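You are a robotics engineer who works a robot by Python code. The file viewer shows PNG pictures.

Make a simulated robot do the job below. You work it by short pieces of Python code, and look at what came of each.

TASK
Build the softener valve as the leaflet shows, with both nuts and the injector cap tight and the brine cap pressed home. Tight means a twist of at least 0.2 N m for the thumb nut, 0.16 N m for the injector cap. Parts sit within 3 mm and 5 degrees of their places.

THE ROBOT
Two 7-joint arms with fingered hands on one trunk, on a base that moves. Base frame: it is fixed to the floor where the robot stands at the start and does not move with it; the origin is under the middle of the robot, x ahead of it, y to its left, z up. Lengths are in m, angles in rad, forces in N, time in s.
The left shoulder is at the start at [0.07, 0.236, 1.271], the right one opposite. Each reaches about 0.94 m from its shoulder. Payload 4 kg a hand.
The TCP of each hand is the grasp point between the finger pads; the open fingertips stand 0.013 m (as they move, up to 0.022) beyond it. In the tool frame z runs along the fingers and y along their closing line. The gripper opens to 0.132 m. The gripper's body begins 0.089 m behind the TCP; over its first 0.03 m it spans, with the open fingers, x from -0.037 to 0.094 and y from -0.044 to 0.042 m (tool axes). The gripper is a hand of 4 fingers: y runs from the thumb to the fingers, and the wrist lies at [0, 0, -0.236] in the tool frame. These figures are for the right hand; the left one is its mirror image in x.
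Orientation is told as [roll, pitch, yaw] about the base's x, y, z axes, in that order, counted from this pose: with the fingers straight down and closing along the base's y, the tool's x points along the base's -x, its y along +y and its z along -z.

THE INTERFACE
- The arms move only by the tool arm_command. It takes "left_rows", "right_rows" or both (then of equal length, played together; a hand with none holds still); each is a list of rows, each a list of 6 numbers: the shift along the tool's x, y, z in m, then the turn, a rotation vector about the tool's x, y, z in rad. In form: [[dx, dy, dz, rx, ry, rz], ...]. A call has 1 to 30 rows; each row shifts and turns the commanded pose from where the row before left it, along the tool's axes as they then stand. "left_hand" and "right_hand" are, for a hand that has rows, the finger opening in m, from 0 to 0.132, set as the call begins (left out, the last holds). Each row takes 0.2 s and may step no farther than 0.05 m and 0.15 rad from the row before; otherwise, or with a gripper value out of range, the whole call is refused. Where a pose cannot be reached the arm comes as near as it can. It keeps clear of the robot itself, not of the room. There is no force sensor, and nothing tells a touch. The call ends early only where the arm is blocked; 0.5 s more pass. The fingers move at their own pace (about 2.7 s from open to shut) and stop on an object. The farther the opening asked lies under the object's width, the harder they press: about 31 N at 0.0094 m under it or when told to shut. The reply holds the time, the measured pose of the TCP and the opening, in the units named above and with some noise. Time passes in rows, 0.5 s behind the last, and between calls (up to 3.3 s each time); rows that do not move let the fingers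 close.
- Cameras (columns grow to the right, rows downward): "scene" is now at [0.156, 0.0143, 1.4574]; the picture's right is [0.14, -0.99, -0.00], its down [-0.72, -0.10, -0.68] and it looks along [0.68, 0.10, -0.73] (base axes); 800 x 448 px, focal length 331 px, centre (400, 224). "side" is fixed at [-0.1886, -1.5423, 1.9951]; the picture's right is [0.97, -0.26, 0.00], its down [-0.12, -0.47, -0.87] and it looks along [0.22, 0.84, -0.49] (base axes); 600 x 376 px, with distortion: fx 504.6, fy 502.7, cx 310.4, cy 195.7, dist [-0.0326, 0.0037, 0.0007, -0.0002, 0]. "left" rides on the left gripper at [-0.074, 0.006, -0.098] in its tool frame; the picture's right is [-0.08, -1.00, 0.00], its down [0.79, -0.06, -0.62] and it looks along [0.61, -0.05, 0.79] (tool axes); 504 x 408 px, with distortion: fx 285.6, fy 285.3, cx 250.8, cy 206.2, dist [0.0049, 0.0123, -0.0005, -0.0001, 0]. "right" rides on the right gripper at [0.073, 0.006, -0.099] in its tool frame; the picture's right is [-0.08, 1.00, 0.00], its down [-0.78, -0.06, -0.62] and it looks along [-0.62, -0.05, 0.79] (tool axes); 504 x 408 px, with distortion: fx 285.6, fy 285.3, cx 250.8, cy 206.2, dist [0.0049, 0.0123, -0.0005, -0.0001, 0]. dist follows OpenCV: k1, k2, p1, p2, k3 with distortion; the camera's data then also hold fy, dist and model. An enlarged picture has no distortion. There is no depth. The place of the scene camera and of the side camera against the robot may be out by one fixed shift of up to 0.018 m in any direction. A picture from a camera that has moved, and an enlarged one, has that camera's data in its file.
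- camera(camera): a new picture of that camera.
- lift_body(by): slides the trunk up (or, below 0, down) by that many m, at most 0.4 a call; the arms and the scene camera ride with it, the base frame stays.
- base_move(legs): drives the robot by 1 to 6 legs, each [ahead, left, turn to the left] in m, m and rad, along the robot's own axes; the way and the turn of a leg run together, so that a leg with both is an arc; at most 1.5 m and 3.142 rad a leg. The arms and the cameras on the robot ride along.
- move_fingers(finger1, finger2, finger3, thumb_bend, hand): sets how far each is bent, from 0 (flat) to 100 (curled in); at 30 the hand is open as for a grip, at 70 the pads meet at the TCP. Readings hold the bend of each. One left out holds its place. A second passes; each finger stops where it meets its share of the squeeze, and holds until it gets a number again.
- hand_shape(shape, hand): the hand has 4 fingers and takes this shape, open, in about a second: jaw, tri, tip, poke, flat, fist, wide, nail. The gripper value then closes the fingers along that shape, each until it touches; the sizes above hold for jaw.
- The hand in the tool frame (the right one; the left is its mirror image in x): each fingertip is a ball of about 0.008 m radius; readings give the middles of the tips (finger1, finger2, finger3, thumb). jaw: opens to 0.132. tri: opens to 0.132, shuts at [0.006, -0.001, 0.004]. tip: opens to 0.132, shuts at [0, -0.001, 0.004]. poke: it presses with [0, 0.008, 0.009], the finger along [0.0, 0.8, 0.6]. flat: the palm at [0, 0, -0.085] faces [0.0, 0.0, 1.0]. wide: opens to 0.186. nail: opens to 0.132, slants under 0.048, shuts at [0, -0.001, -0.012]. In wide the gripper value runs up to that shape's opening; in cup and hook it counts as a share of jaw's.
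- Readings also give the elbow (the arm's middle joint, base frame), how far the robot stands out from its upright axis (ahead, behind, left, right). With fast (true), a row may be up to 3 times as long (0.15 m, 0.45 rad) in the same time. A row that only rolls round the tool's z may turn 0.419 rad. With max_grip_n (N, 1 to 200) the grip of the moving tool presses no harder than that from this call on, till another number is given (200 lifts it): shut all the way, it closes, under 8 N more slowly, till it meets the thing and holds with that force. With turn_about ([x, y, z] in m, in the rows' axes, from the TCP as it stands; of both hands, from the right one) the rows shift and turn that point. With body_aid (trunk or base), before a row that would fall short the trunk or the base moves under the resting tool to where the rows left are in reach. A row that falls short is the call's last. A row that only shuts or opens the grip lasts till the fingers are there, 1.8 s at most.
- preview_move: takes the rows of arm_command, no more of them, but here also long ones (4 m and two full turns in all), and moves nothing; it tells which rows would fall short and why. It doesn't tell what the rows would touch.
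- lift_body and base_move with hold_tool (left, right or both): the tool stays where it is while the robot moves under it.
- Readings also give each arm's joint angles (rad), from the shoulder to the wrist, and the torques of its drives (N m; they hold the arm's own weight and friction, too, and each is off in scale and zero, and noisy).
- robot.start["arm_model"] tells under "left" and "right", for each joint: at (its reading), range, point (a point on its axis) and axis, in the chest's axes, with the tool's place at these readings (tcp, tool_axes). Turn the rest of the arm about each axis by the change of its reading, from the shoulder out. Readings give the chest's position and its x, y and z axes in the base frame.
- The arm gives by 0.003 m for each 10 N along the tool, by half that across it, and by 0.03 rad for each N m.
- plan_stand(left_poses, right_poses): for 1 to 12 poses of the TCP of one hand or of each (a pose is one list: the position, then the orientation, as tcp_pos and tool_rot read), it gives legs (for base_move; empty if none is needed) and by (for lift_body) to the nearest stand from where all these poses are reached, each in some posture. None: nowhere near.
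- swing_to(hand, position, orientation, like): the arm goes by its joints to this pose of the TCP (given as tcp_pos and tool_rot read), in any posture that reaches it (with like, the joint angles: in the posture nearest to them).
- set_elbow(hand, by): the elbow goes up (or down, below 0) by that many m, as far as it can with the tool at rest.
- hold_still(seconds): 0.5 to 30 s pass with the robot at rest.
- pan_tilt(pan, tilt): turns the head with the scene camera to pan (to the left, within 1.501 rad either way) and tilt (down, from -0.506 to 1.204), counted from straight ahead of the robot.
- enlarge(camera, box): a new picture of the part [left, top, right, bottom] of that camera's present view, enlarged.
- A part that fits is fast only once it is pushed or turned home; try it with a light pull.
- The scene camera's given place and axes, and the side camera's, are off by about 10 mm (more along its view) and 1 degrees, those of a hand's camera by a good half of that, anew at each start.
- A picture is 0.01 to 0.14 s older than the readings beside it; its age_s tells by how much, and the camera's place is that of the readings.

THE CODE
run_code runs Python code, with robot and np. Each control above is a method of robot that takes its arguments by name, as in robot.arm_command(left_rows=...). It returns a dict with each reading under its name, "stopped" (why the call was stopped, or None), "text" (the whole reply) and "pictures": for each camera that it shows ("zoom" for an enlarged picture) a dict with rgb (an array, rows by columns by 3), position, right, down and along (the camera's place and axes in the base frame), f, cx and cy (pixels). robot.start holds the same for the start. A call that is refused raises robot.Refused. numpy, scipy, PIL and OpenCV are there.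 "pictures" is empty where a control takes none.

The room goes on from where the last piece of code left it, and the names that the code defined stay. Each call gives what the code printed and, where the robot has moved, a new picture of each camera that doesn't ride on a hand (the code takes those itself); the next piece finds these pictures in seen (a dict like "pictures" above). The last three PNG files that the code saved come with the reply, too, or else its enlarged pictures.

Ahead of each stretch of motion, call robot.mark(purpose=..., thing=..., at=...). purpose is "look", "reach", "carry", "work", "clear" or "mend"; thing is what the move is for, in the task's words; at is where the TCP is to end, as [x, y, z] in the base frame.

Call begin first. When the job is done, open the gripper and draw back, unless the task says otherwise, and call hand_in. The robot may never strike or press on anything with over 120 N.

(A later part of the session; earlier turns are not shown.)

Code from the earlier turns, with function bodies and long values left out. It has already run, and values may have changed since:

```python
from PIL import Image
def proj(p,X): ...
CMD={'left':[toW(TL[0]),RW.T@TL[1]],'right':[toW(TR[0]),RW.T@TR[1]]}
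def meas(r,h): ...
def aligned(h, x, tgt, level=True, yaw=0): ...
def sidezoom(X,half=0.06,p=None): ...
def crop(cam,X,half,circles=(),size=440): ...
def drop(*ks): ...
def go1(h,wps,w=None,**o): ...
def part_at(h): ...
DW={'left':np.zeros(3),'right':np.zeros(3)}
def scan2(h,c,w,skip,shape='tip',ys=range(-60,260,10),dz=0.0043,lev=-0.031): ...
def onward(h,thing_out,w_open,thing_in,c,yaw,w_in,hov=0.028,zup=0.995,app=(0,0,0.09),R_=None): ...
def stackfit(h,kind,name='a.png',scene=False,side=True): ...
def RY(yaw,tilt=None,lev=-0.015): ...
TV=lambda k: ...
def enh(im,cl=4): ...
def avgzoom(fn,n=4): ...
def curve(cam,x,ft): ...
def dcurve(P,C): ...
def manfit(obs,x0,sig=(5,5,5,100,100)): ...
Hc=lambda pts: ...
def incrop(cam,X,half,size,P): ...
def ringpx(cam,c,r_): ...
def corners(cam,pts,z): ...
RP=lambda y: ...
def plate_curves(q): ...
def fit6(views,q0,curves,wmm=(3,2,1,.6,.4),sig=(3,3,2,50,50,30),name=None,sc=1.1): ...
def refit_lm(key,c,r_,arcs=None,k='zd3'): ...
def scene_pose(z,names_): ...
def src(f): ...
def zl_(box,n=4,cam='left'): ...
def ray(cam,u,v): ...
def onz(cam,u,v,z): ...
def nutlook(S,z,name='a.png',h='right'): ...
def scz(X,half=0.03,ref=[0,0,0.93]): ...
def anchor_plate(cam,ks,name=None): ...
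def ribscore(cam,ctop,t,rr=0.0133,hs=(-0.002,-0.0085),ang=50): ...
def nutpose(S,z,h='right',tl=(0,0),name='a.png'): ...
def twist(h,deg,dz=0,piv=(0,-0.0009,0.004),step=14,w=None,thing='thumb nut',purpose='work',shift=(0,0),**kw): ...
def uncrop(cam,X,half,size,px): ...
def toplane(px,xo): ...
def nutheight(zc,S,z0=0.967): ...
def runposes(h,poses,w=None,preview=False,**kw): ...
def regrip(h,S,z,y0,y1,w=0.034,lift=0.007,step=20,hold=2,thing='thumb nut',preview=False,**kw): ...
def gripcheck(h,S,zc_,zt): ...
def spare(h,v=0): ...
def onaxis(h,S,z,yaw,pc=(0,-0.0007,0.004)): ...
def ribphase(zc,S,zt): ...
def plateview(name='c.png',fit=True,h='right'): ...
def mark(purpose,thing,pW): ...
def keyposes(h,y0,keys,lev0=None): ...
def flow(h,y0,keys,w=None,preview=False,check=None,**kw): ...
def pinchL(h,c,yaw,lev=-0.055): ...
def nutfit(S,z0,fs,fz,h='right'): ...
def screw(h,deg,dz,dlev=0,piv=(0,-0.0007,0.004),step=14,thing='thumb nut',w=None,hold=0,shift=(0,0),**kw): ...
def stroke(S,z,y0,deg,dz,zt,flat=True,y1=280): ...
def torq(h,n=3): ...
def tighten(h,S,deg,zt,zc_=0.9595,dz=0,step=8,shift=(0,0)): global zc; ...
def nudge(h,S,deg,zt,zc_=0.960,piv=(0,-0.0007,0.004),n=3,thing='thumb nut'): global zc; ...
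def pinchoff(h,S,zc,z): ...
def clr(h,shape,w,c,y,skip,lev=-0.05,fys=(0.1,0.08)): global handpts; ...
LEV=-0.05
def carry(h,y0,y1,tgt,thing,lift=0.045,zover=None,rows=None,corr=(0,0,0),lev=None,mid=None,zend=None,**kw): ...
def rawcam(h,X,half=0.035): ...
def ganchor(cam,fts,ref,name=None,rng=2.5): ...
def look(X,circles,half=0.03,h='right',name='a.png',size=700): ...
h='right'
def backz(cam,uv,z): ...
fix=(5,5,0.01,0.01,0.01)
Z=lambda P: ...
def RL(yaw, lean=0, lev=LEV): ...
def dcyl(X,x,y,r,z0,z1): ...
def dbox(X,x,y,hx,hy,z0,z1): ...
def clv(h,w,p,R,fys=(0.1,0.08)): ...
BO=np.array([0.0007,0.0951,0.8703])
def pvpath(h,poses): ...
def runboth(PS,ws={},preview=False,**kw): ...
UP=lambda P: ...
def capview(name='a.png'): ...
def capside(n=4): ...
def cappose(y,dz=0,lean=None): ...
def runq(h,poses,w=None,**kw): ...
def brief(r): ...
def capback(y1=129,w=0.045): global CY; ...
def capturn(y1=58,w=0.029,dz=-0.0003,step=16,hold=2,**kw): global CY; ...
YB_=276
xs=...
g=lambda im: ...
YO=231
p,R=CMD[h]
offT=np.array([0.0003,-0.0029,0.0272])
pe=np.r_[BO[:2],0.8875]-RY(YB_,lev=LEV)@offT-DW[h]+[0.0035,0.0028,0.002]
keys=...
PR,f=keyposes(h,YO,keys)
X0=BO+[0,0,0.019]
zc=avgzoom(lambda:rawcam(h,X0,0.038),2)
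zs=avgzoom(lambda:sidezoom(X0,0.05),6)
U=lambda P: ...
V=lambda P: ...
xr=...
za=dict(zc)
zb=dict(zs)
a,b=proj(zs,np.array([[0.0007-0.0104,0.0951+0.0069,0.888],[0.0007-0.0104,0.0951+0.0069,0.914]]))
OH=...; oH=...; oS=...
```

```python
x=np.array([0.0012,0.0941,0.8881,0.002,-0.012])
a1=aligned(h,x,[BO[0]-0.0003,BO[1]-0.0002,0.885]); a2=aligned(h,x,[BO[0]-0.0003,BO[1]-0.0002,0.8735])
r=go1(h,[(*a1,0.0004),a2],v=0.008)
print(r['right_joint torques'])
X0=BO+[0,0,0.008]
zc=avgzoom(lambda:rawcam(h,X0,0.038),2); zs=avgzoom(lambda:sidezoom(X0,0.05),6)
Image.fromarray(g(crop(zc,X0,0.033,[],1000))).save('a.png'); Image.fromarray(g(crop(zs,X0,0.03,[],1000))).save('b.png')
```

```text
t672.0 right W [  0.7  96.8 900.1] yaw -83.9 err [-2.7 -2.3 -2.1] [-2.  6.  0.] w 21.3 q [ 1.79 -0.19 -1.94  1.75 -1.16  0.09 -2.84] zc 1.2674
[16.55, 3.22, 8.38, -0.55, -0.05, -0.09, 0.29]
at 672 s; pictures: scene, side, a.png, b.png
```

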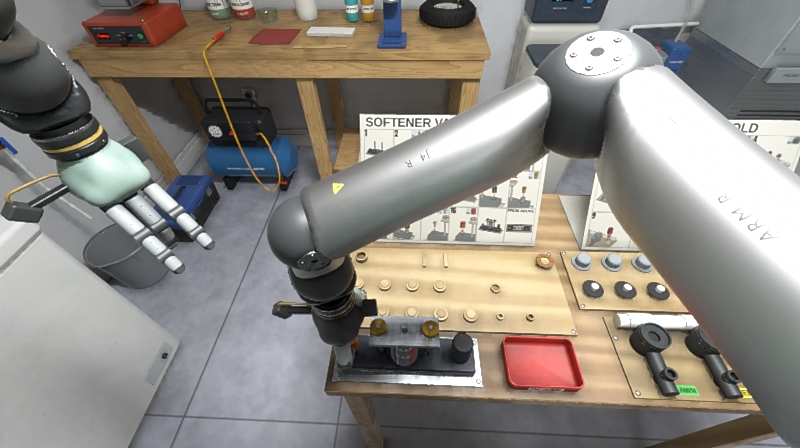

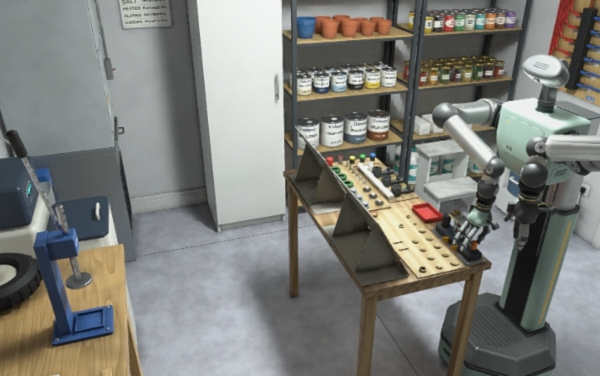

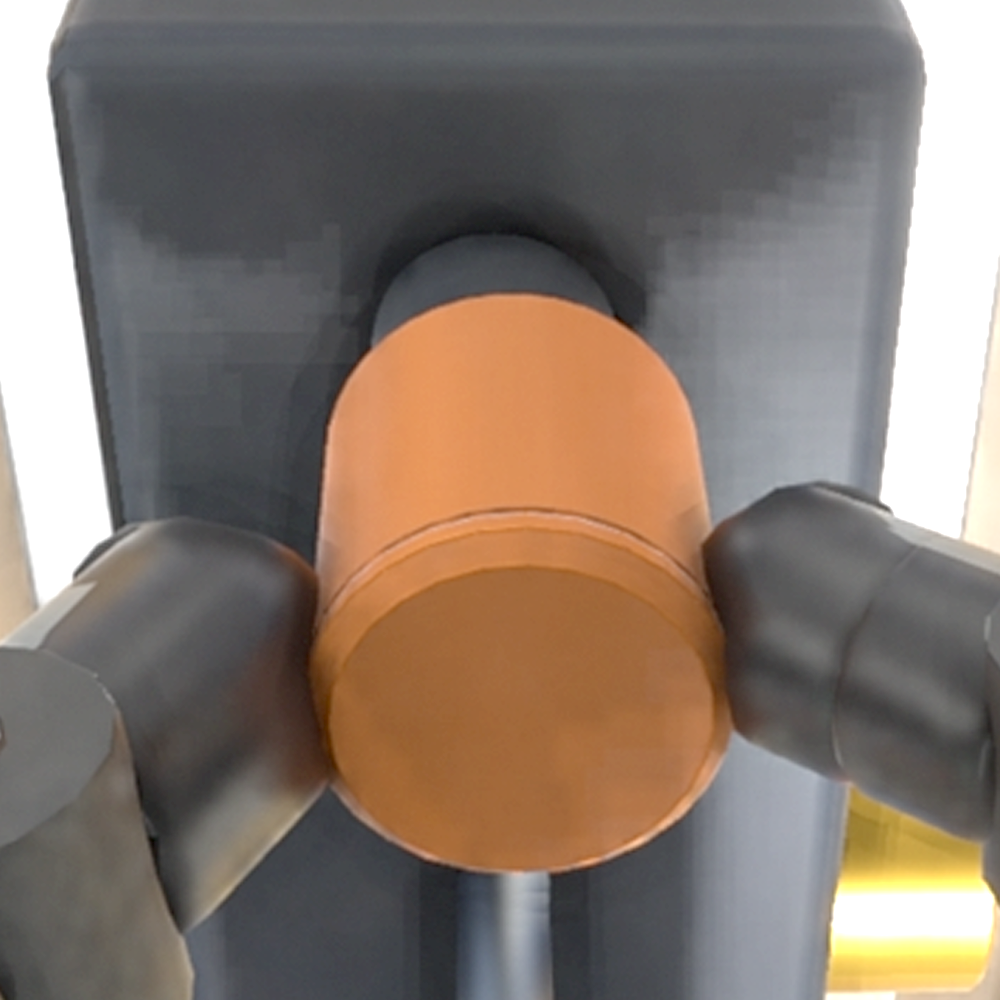

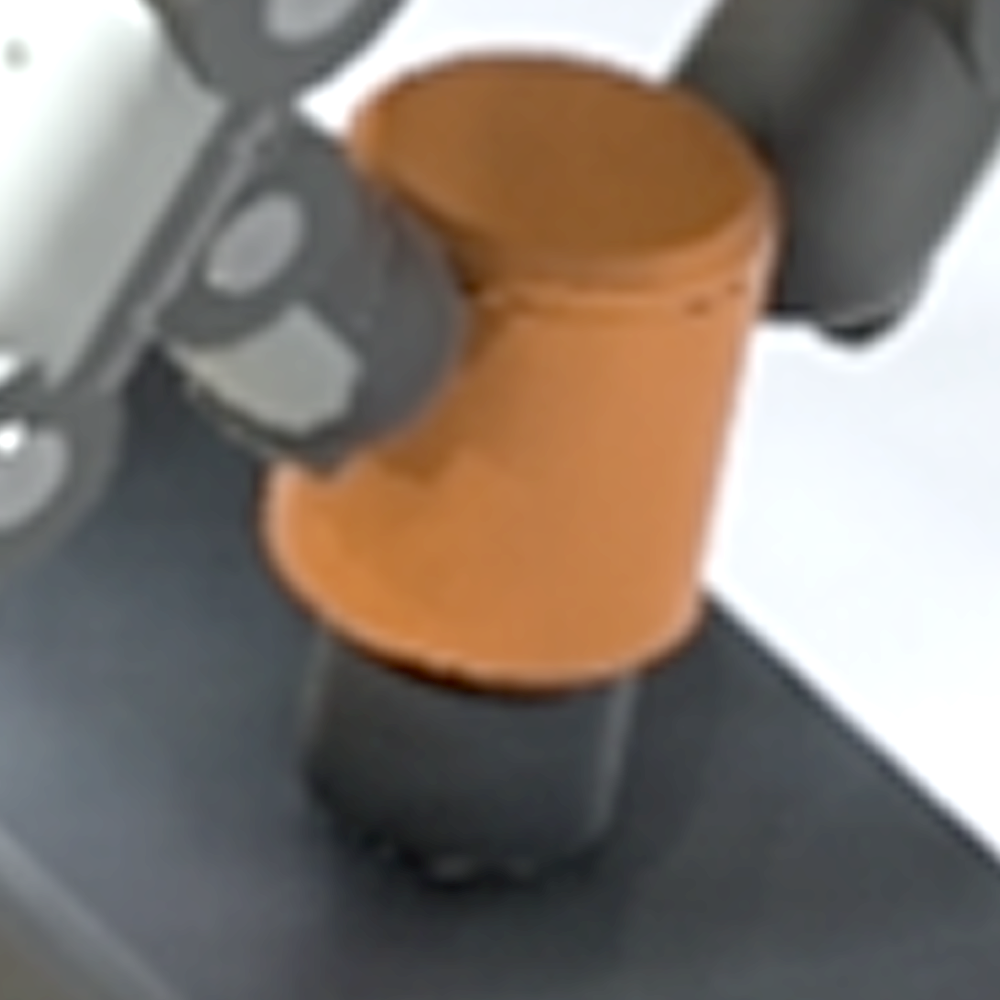

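```python
U=lambda P:uncrop(zc,X0,0.033,1000,P); V=lambda P:uncrop(zs,X0,0.03,1000,P)
xr=manfit([(zc,('c',-0.013,0.009,None),U([(497,234),(440,246),(395,280),(375,325),(555,249),(598,285),(613,318)]))],[*BO,0,0],sig=fix)
za=dict(zc); za['position']=zc['position']-(xr[:3]-BO)
xs2=manfit([(zs,('c',-0.013,0.0092,None),V([(300,770),(612,820)])),(zs,('c',-0.003,0.0092,None),V([(325,640),(638,680)]))],[*BO,0,0],sig=(2,2,0.01,0.01,0.01))
zb=dict(zs); zb['position']=zs['position']-(xs[:3]-BO)
OH=0.0287
oH=[(za,('c',0,0.0126,None),U([(511,293),(430,310),(365,355),(330,415),(590,309),(658,353),(695,415)])),
     (za,('c',OH,0.0112,None),U([(521,565),(425,588),(350,655),(327,728),(622,586),(692,650),(714,720)])),
     (za,('c',OH-0.0015,0.0126,None),U([(519,528),(415,551),(625,550),(523,872),(415,854),(632,847)]))]
oS=[(zb,('c',0,0.0129,None),V([(262,520),(310,605),(420,668),(530,686),(630,670),(700,612)])),
     (zb,('c',OH,0.0116,None),V([(520,53),(400,82),(660,85),(757,180),(600,258)])),(zb,('c',OH-0.0015,0.0129,None),V([(780,210)]))]
x=manfit(oH+oS,[*BO[:2],0.873,0,0])
```

```text
manfit [  0.6  95.  870.3   0.    0. ] [[0.0, -0.0, 0.0, -0.1, -0.0, 0.0, -0.1]]
manfit [ -0.2  94.9 870.3   0.   -0. ] [[-0.1, 0.0], [0.0, -0.1]]
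manfit [  1.8  95.2 873.5   1.6 -16. ] [[-0.0, -0.0, -0.0, 0.1, -0.1, -0.0, 0.1], [0.1, -0.1, -0.3, -0.1, 0.1, -0.2, -0.0], [0.1, 0.0, -0.0, 0.1, 0.2, 0.2], [-0.1, -0.1, 0.4, 0.4, 0.1, -0.2], [-0.1, -0.7, 0.0, 0.0, -0.5], [0.2]]
at 672 s; pictures: none, as the robot has not moved
```

```python
p,R=CMD[h]
r=go1(h,[(p+[-0.0009,0,-0.001],R,0.0002),(p+[-0.0009,0,-0.0052],R)],v=0.005)
print(r['right_joint torques'])
e=meas(r,h)[0]-CMD[h][0]
X0=BO+[0,0,0.004]
def oview(name='a.png'):
    zc=avgzoom(lambda:rawcam(h,X0,0.036),2); zs=avgzoom(lambda:sidezoom(X0,0.05),6)
    Image.fromarray(g(np.concatenate([crop(zc,X0,0.03,[],800),crop(zs,X0,0.03,[(np.r_[-0.0003,0.0946,0.8573],0.0127)],800)],1))).save(name); return zc,zs
zc,zs=oview()
```

```text
t672.9 right W [  0.3  96.3 896. ] yaw -83.9 err [-2.2 -2.9 -1. ] [-2.  6.  0.] w 21.3 q [ 1.78 -0.19 -1.95  1.75 -1.15  0.09 -2.84] zc 1.2674
[16.01, 3.25, 8.01, -0.65, -0.05, -0.07, 0.2]
at 673 s; pictures: scene, side, a.png
```

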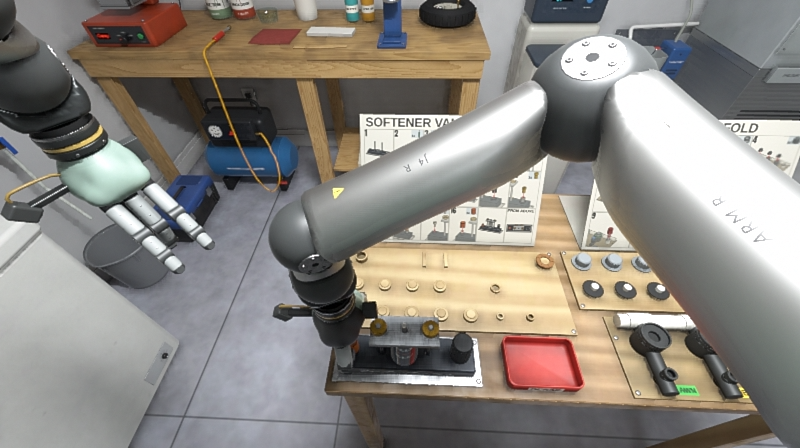

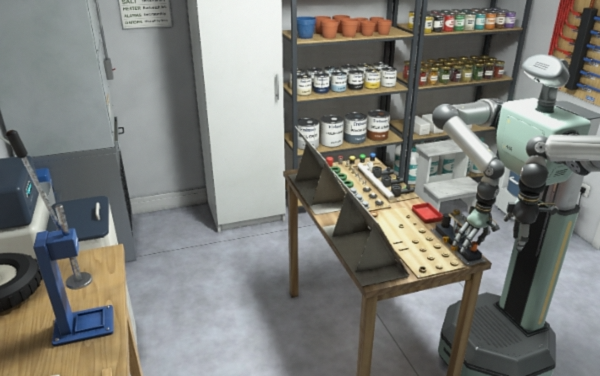

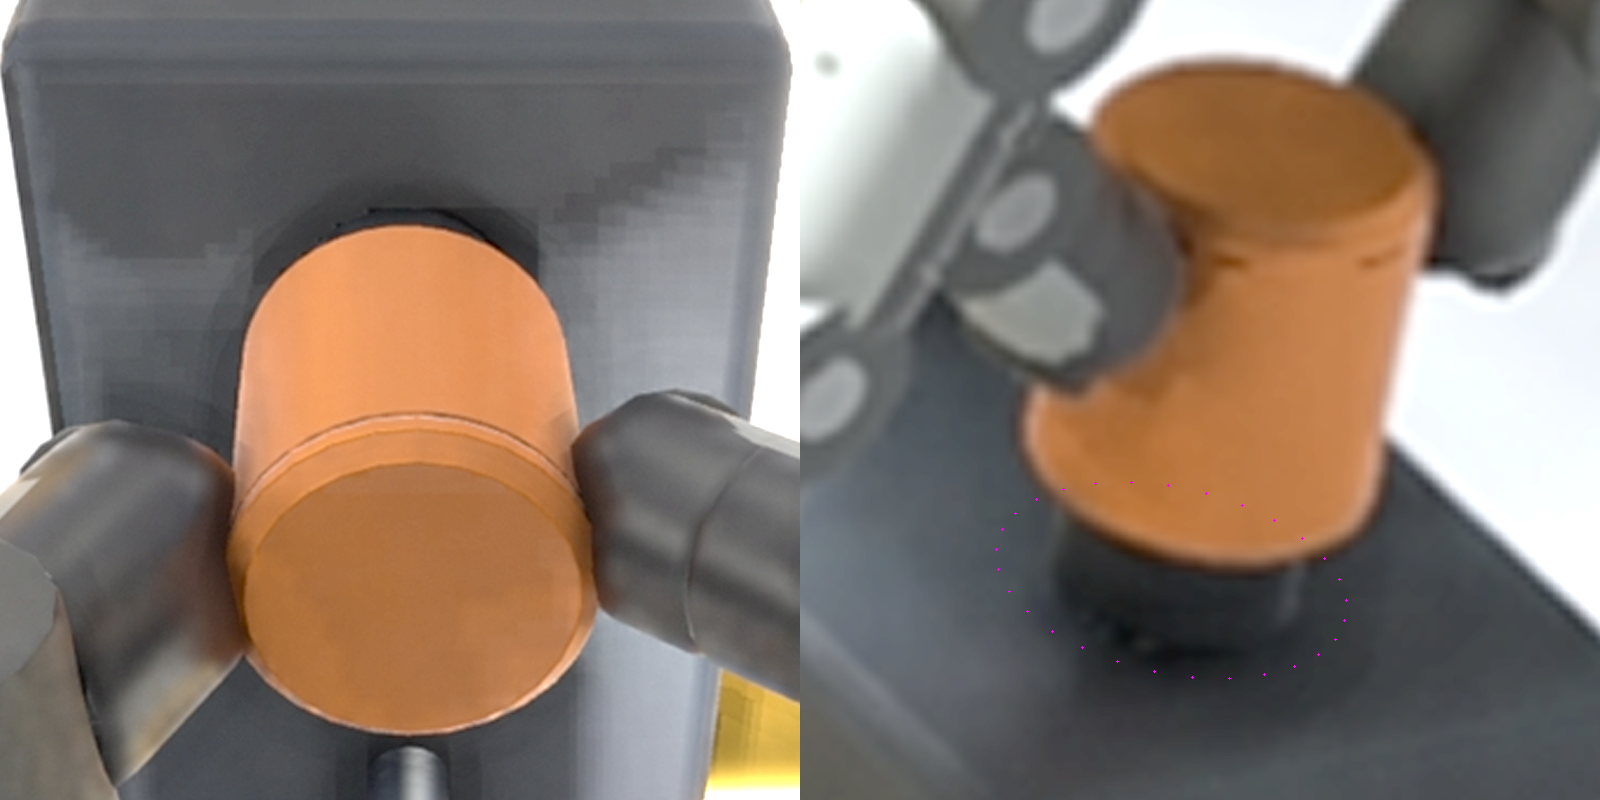

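```python
p,R=CMD[h]
mark('work','brine cap',p-[0,0,0.012])
for dz in (0.005,0.008,0.0105):
    r=go1(h,[(p-[0,0,dz],R)],v=0.006)
    e=meas(r,h)[0]-CMD[h][0]; print(r['right_joint torques'])
    if e[2]>0.0003: break
zc,zs=oview()
```

```text
t673.5 right W [ -0.7  97.3 889.4] yaw -83.9 err [-3.3 -1.8 -2.6] [-2.  6.  0.] w 21.3 q [ 1.77 -0.2  -1.96  1.74 -1.15  0.08 -2.84] zc 1.2674
[16.33, 3.25, 8.26, -0.75, -0.01, -0.12, 0.21]
t674.1 right W [ -0.7  95.8 888. ] yaw -84.0 err [-3.3 -3.3 -1. ] [-0.  3.  0.] w 21.3 q [ 1.76 -0.2  -1.96  1.74 -1.14  0.08 -2.84] zc 1.2673
[16.19, 3.32, 7.86, -1.32, -0.06, -0.12, 0.17]
t674.7 right W [ -0.4  96.5 884.6] yaw -84.0 err [-2.9 -2.6 -1.9] [-0.  3.  0.] w 20.4 q [ 1.76 -0.2  -1.96  1.74 -1.14  0.07 -2.85] zc 1.2673
[16.15, 3.27, 8.11, -0.45, -0.08, -0.11, 0.23]
at 675 s; pictures: scene, side, a.png
```

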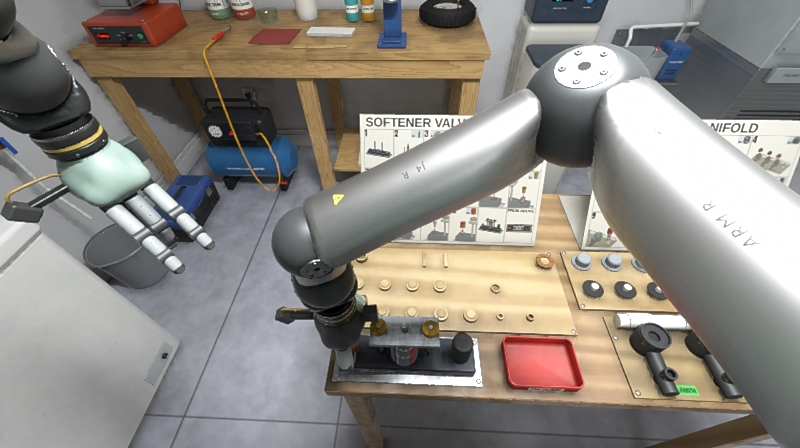

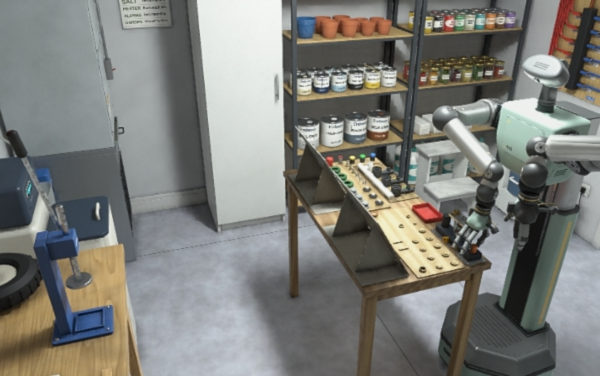

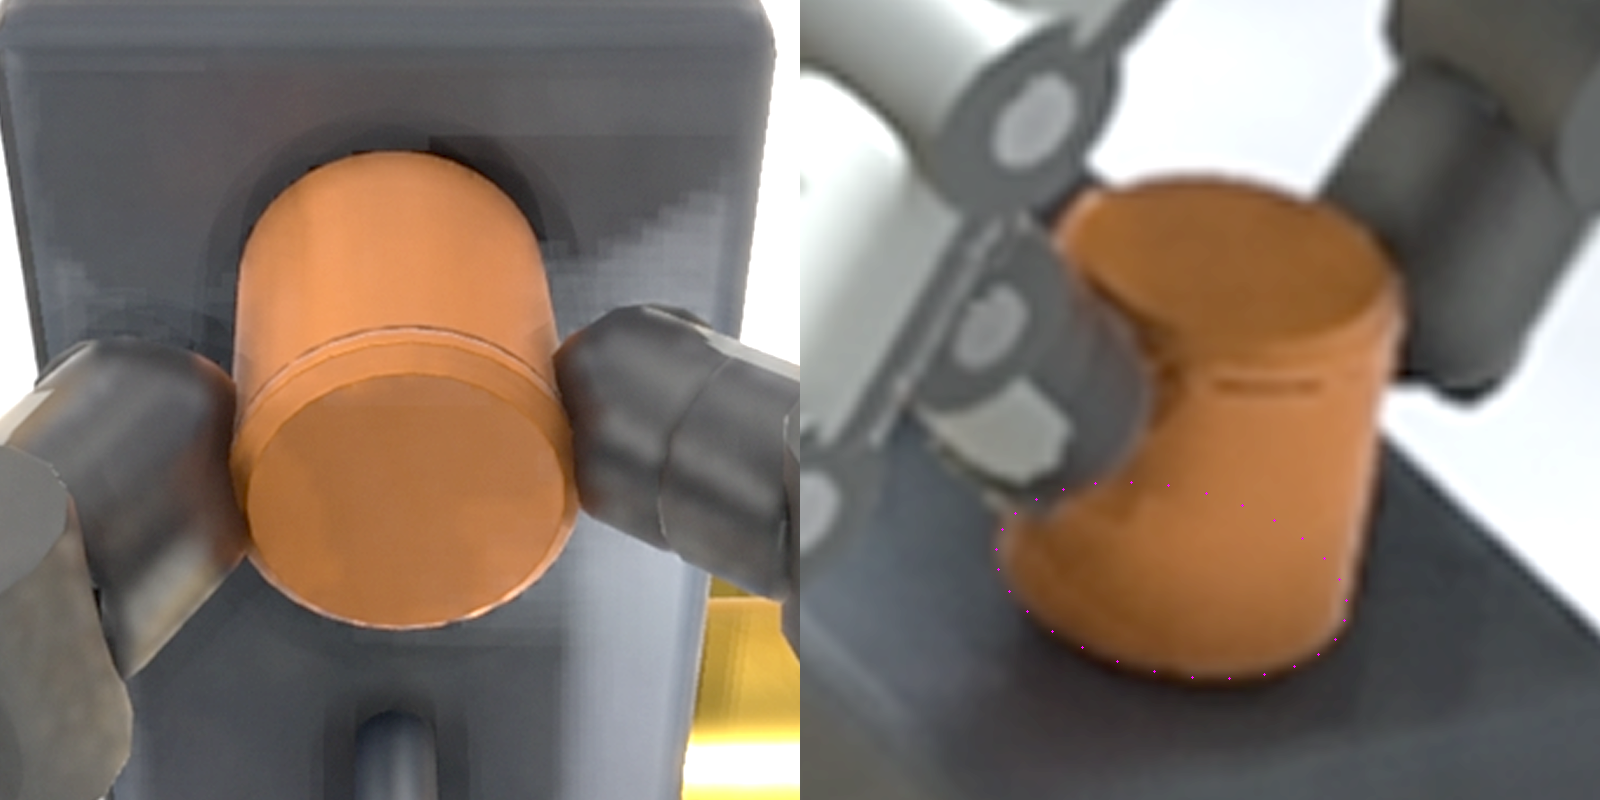

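```python
zs0=zs
p,R=CMD[h]; P0=p.copy()
mark('work','brine cap',p-[0,0,0.007])
r=runposes(h,[(p,R),(p-[0,0,0.001],R),(p-[0,0,0.0025],R),(p-[0,0,0.004],R)],0.013,max_grip_n=200)
zc,zs1=oview('a.png')
r=runposes(h,[(p-[0,0,0.0055],R),(p-[0,0,0.007],R),(p-[0,0,0.008],R)])
zc,zs2=oview('b.png')
```

```text
t675.8 right W [ -0.8  95.5 883.1] yaw -84.0 err [-3.3 -3.6  0.6] [-0.  3.  0.] w 19.7 q [ 1.76 -0.2  -1.97  1.74 -1.14  0.06 -2.85] zc 1.2674
   [27.0, 65.0, 26.0, 63.0] [[23.0, 77.3, 4.6], [-0.4, 15.8, 5.2], [-22.3, 77.7, 3.6], [-0.4, -19.0, 3.3]] [14.68, 2.71, 6.47, -0.7, 0.11, -0.28, 0.19]
t676.6 right W [ -0.7  95.2 881.2] yaw -84.0 err [-3.2 -3.9  2.7] [ 0. -0.  0.] w 20.5 q [ 1.75 -0.2  -1.97  1.73 -1.14  0.06 -2.85] zc 1.2676
   [27.0, 65.0, 26.0, 63.0] [[23.0, 77.3, 4.6], [-0.4, 15.8, 5.2], [-22.3, 77.7, 3.6], [-0.3, -18.2, 1.0]] [13.32, 2.1, 5.1, -0.42, 0.32, -0.14, 0.25]
at 677 s; pictures: scene, side, a.png, b.png
```

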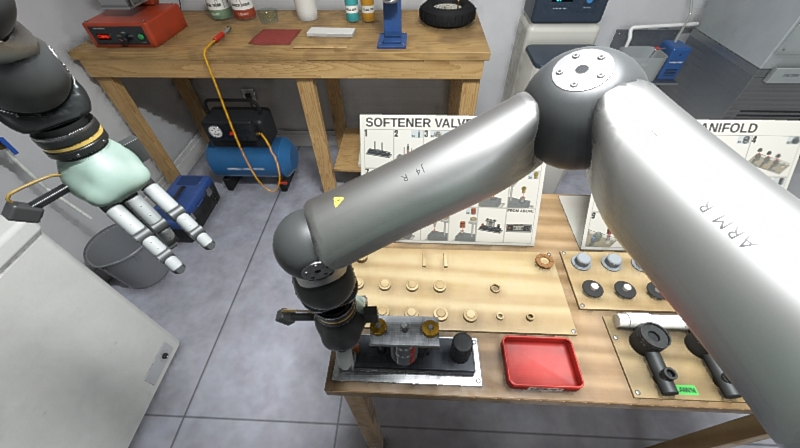

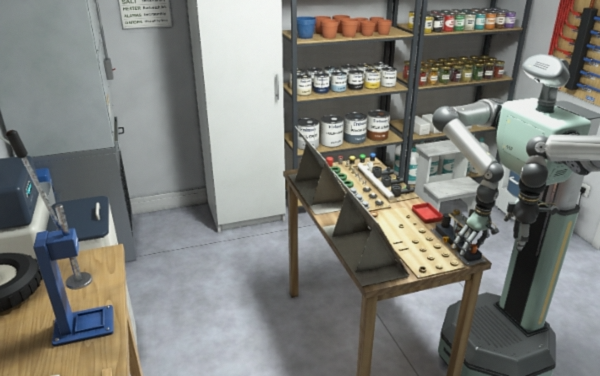

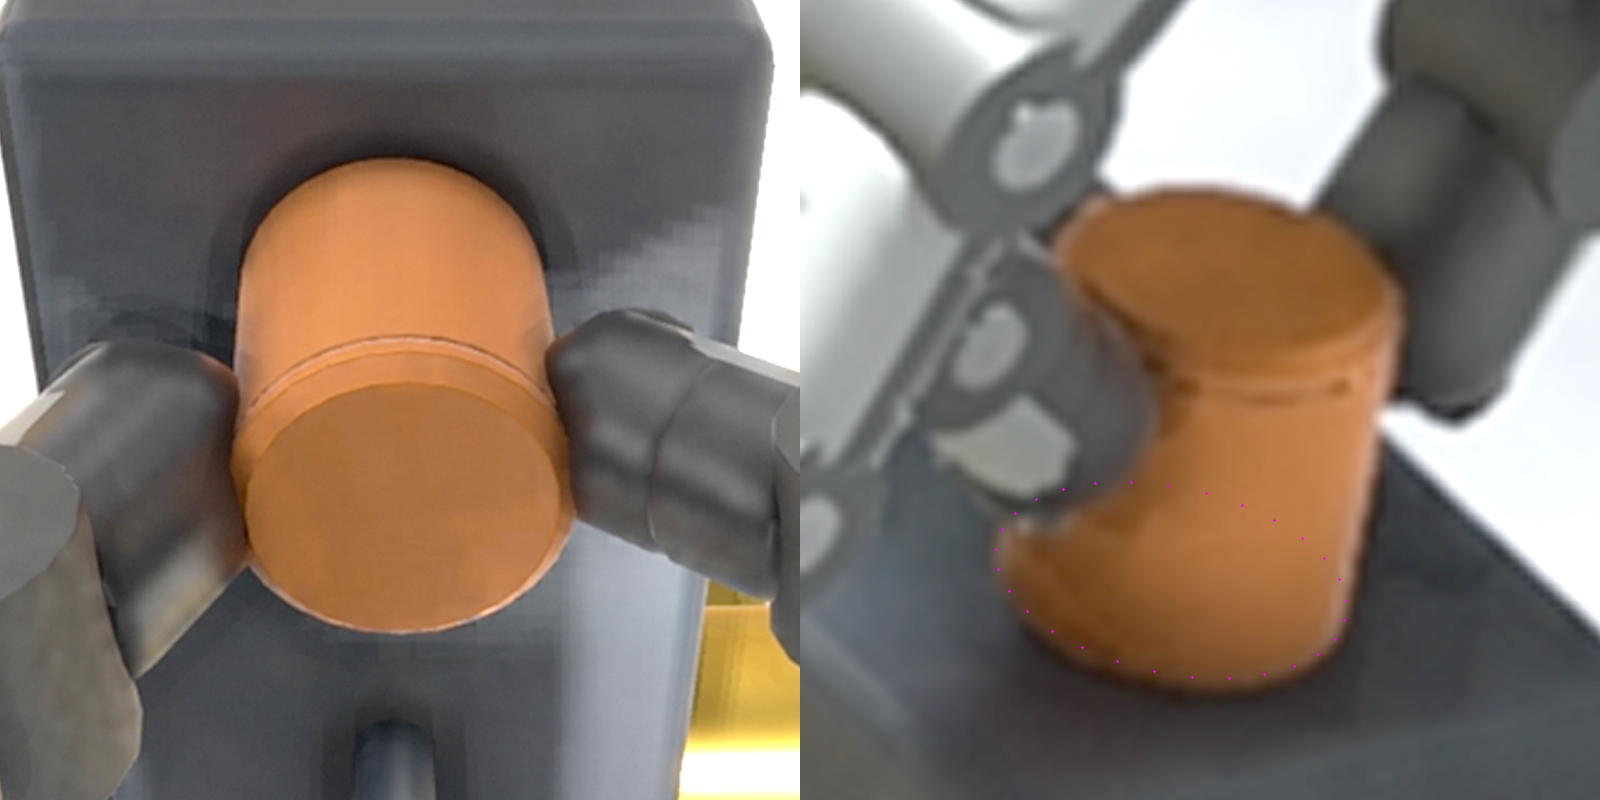

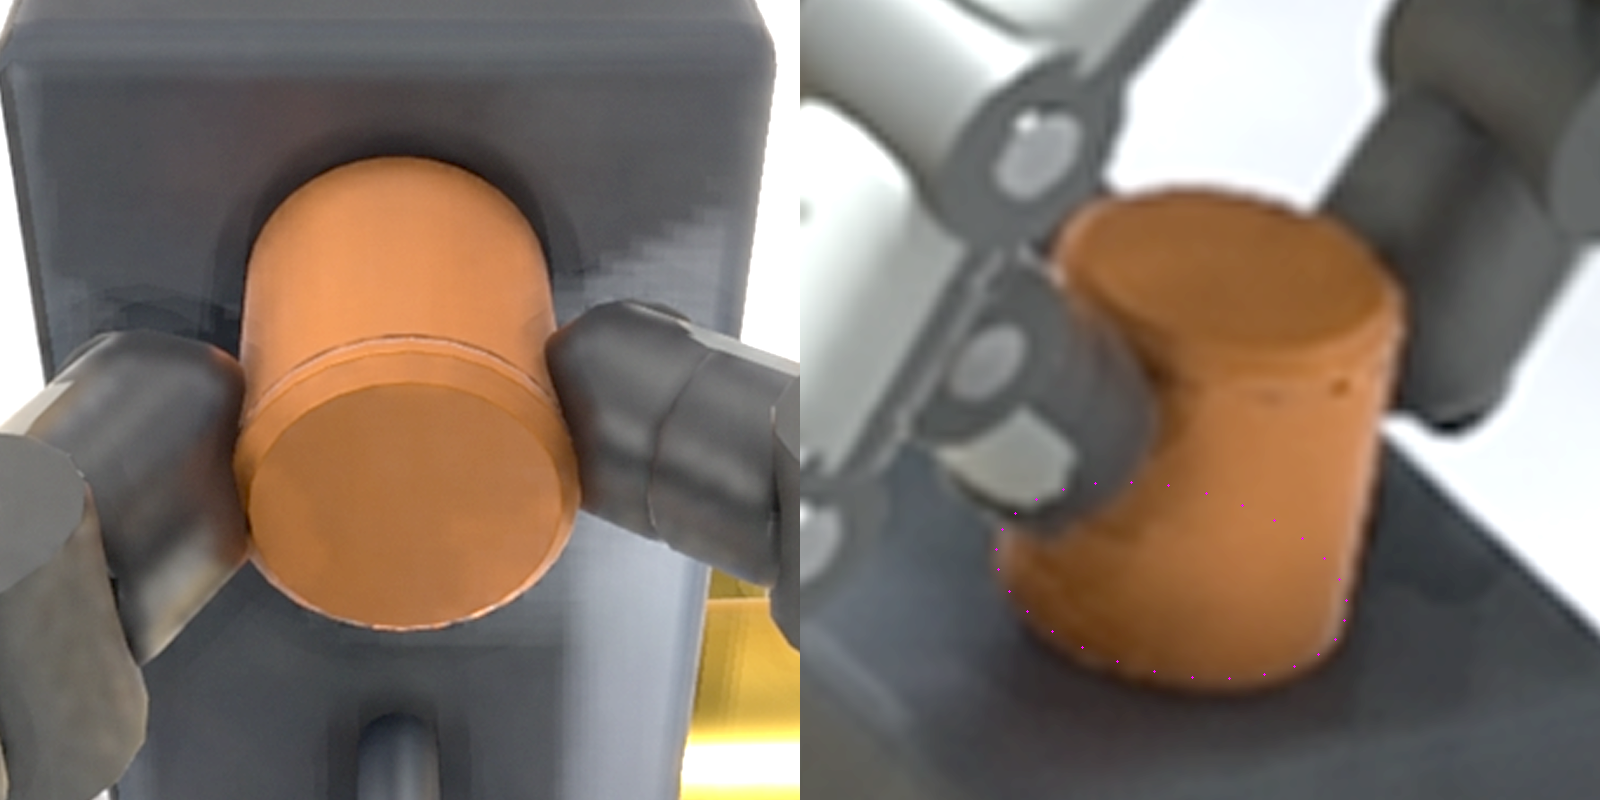

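```python
p=P0; R=CMD[h][1]
mark('work','brine cap',p-[0,0,0.013])
r=runposes(h,[(p-[0,0,0.010],R),(p-[0,0,0.012],R),(p-[0,0,0.013],R)])
zc,zs3=oview('a.png')
zm=meas(r,h)[0][2]; print(zm)
```

```text
t677.4 right W [ -0.8  97.4 878.2] yaw -84.0 err [-3.4 -1.8  4.7] [ 2.  3. -1.] w 21.0 q [ 1.75 -0.2  -1.98  1.73 -1.13  0.06 -2.85] zc 1.2676
   [27.0, 65.0, 26.0, 63.0] [[23.0, 77.3, 4.6], [-0.4, 15.8, 5.2], [-22.3, 77.7, 3.6], [-0.3, -18.2, 1.0]] [11.25, 1.46, 3.89, -0.75, 0.6, -0.36, 0.26]
0.8782
at 677 s; pictures: scene, side, a.png
```

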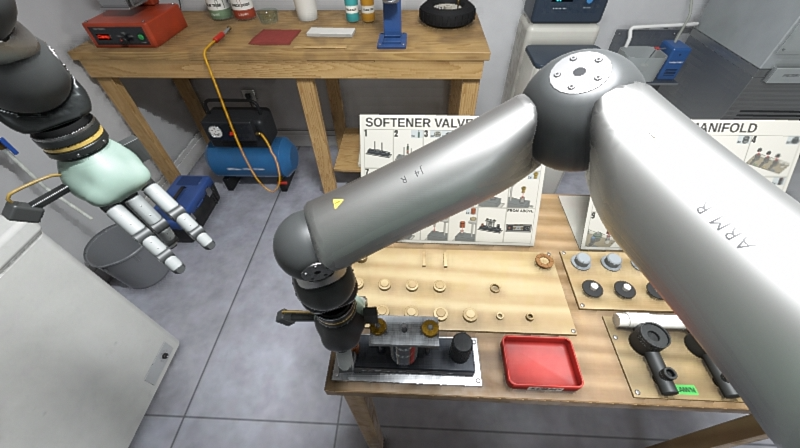

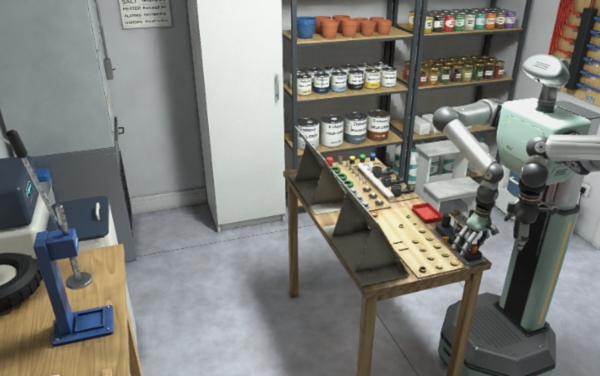

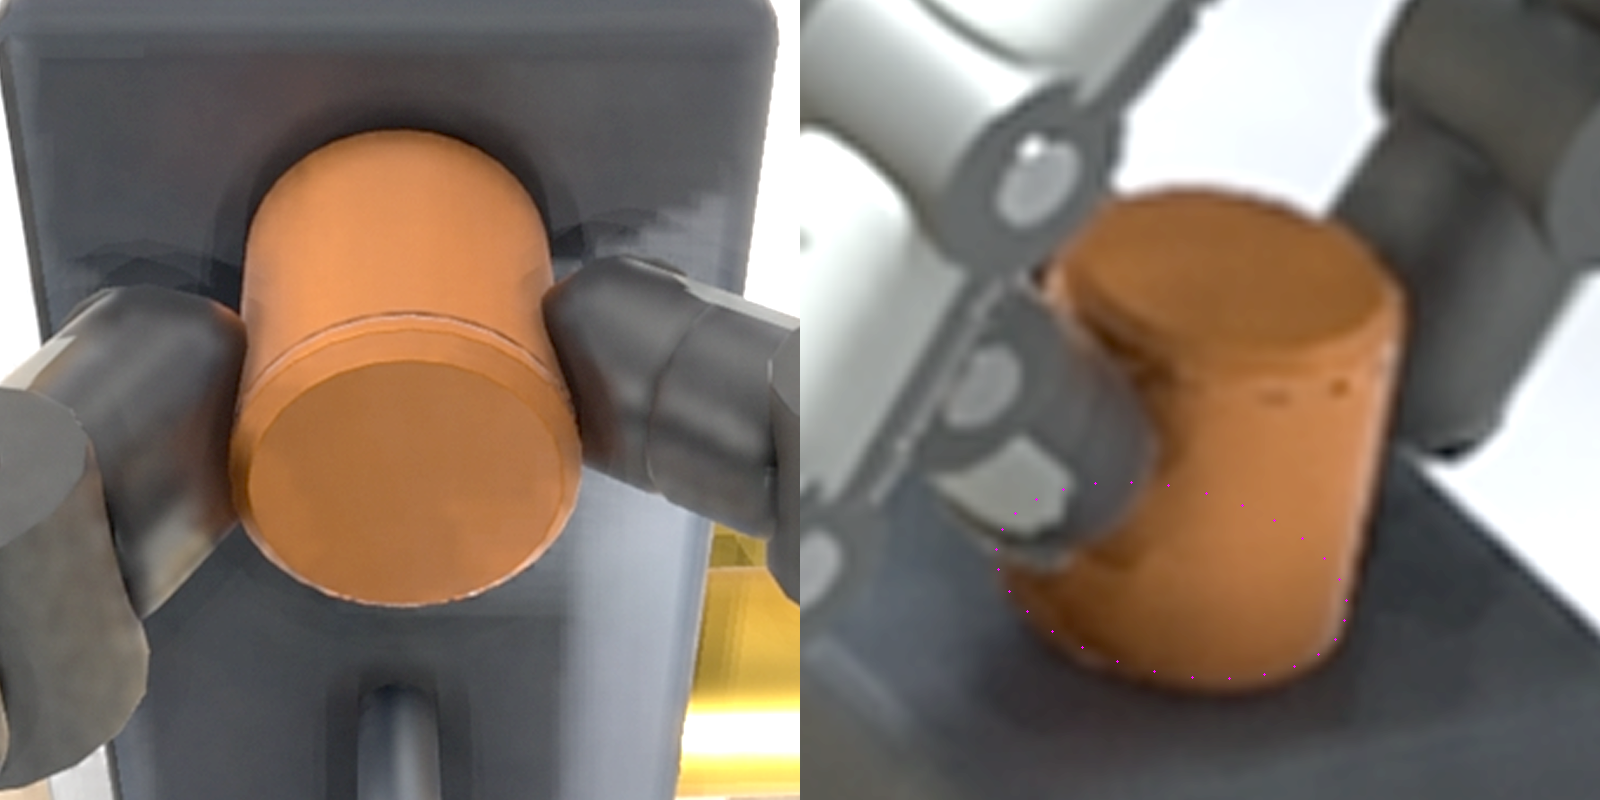

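```python
p,R=CMD[h]
mark('work','brine cap',p+[0,0,0.0115])
r=runposes(h,[(p+[0,0,0.003],R),(p+[0,0,0.0062],R)])
zc,zs4=oview('a.png')
r=runposes(h,[(p+[0,0,0.0062],R),(p+[0,0,0.0062],R),(p+[0,0,0.008],R),(p+[0,0,0.010],R),(p+[0,0,0.0115],R)],0.018,max_grip_n=5)
zc,zs5=oview('b.png')
```

```text
t678.2 right W [ -1.2  96.5 879.8] yaw -84.0 err [-3.7 -2.7  0.1] [-0.  3. -1.] w 20.6 q [ 1.75 -0.2  -1.97  1.74 -1.13  0.06 -2.85] zc 1.2673
   [27.0, 65.0, 26.0, 63.0] [[23.0, 77.3, 4.6], [-0.4, 15.8, 5.2], [-22.3, 77.7, 3.6], [-0.3, -18.2, 1.0]] [15.14, 3.68, 6.39, -0.51, -0.3, -0.23, 0.22]
t679.7 right W [ -0.7  95.4 882.8] yaw -84.0 err [-3.2 -3.7 -2.2] [-0.  4. -1.] w 20.2 q [ 1.76 -0.2  -1.97  1.74 -1.14  0.06 -2.85] zc 1.2683
   [26.0, 64.0, 26.0, 63.0] [[23.4, 77.7, 2.9], [-0.3, 16.7, 5.9], [-22.6, 79.0, 3.1], [0.3, -19.9, 3.1]] [16.73, 3.55, 8.77, -0.82, -0.25, -0.02, 0.21]
at 680 s; pictures: scene, side, a.png, b.png
```

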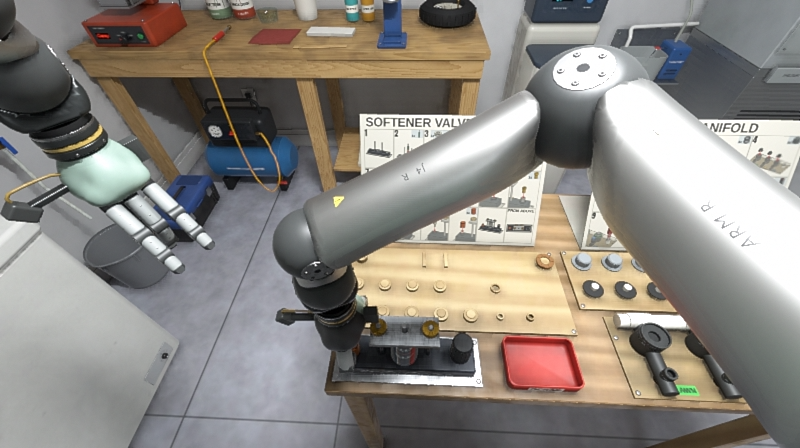

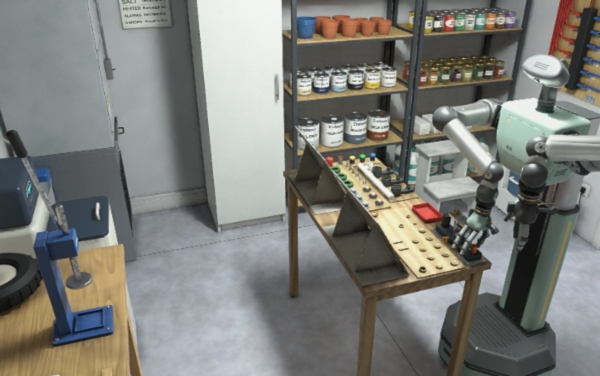

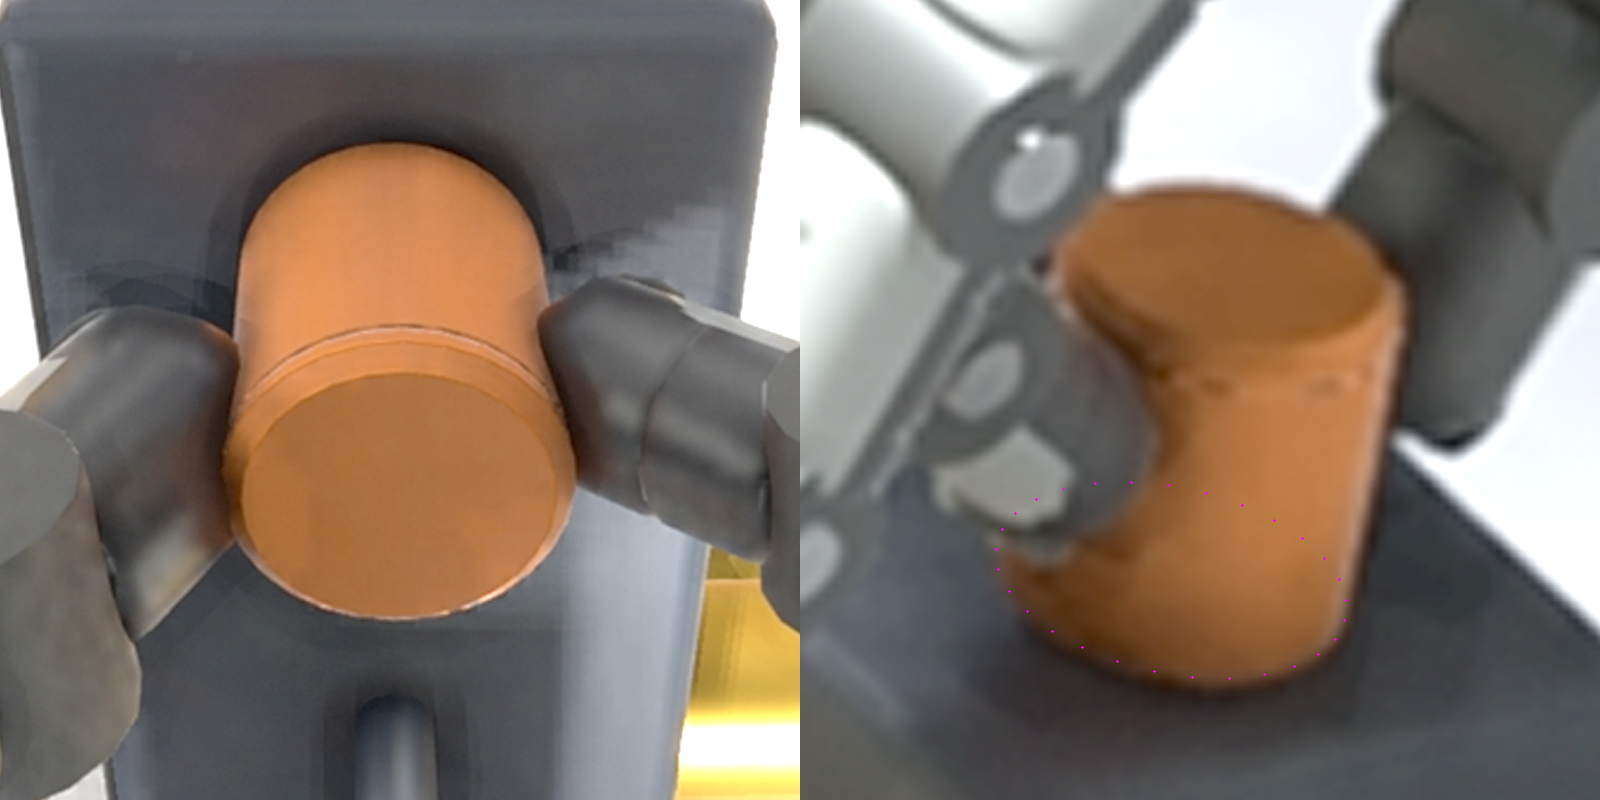

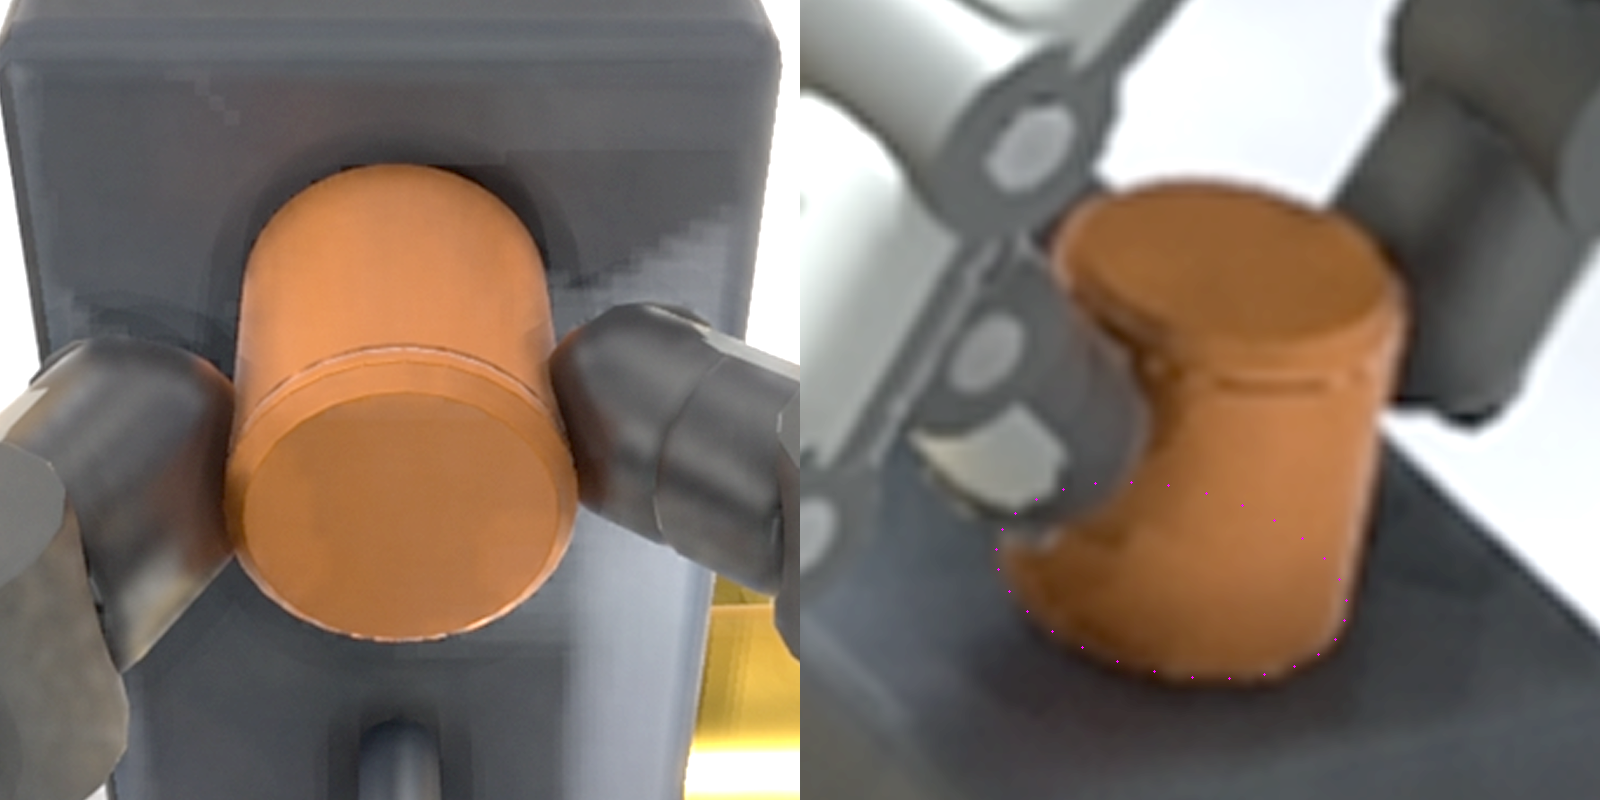

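```python
p,R=CMD[h]
mark('work','brine cap',p+[0,0,0.0025])
r=runposes(h,[(p+[0,0,0.0012],R),(p+[0,0,0.0025],R)])
zc,zs6=oview('a.png')
def topedge(z):
    c=crop(z,X0,0.03,[],800).astype(float); b=c[150:220,370:430,2].mean(1); t=(b[:10].mean()+b[-10:].mean())/2; i=np.argmax(b<t); return 150+i-1+(b[i-1]-t)/(b[i-1]-b[i])
print([round(topedge(z)/10.9,2) for z in (zs0,zs1,zs2,zs3,zs4,zs5,zs6)])
```

```text
t680.3 right W [ -0.1  96.2 884.2] yaw -84.0 err [-2.6 -2.9 -3.3] [-0.  6.  0.] w 20.7 q [ 1.76 -0.2  -1.97  1.74 -1.14  0.07 -2.84] zc 1.2683
   [23.0, 64.0, 24.0, 63.0] [[23.1, 80.6, 1.9], [-0.3, 16.7, 5.9], [-23.1, 80.7, 1.8], [0.3, -19.9, 3.1]] [17.8, 4.35, 9.63, -0.76, -0.28, -0.08, 0.24]
[np.float64(15.93), np.float64(16.96), np.float64(16.99), np.float64(16.99), np.float64(16.75), np.float64(16.33), np.float64(16.33)]
at 680 s; pictures: scene, side, a.png
```

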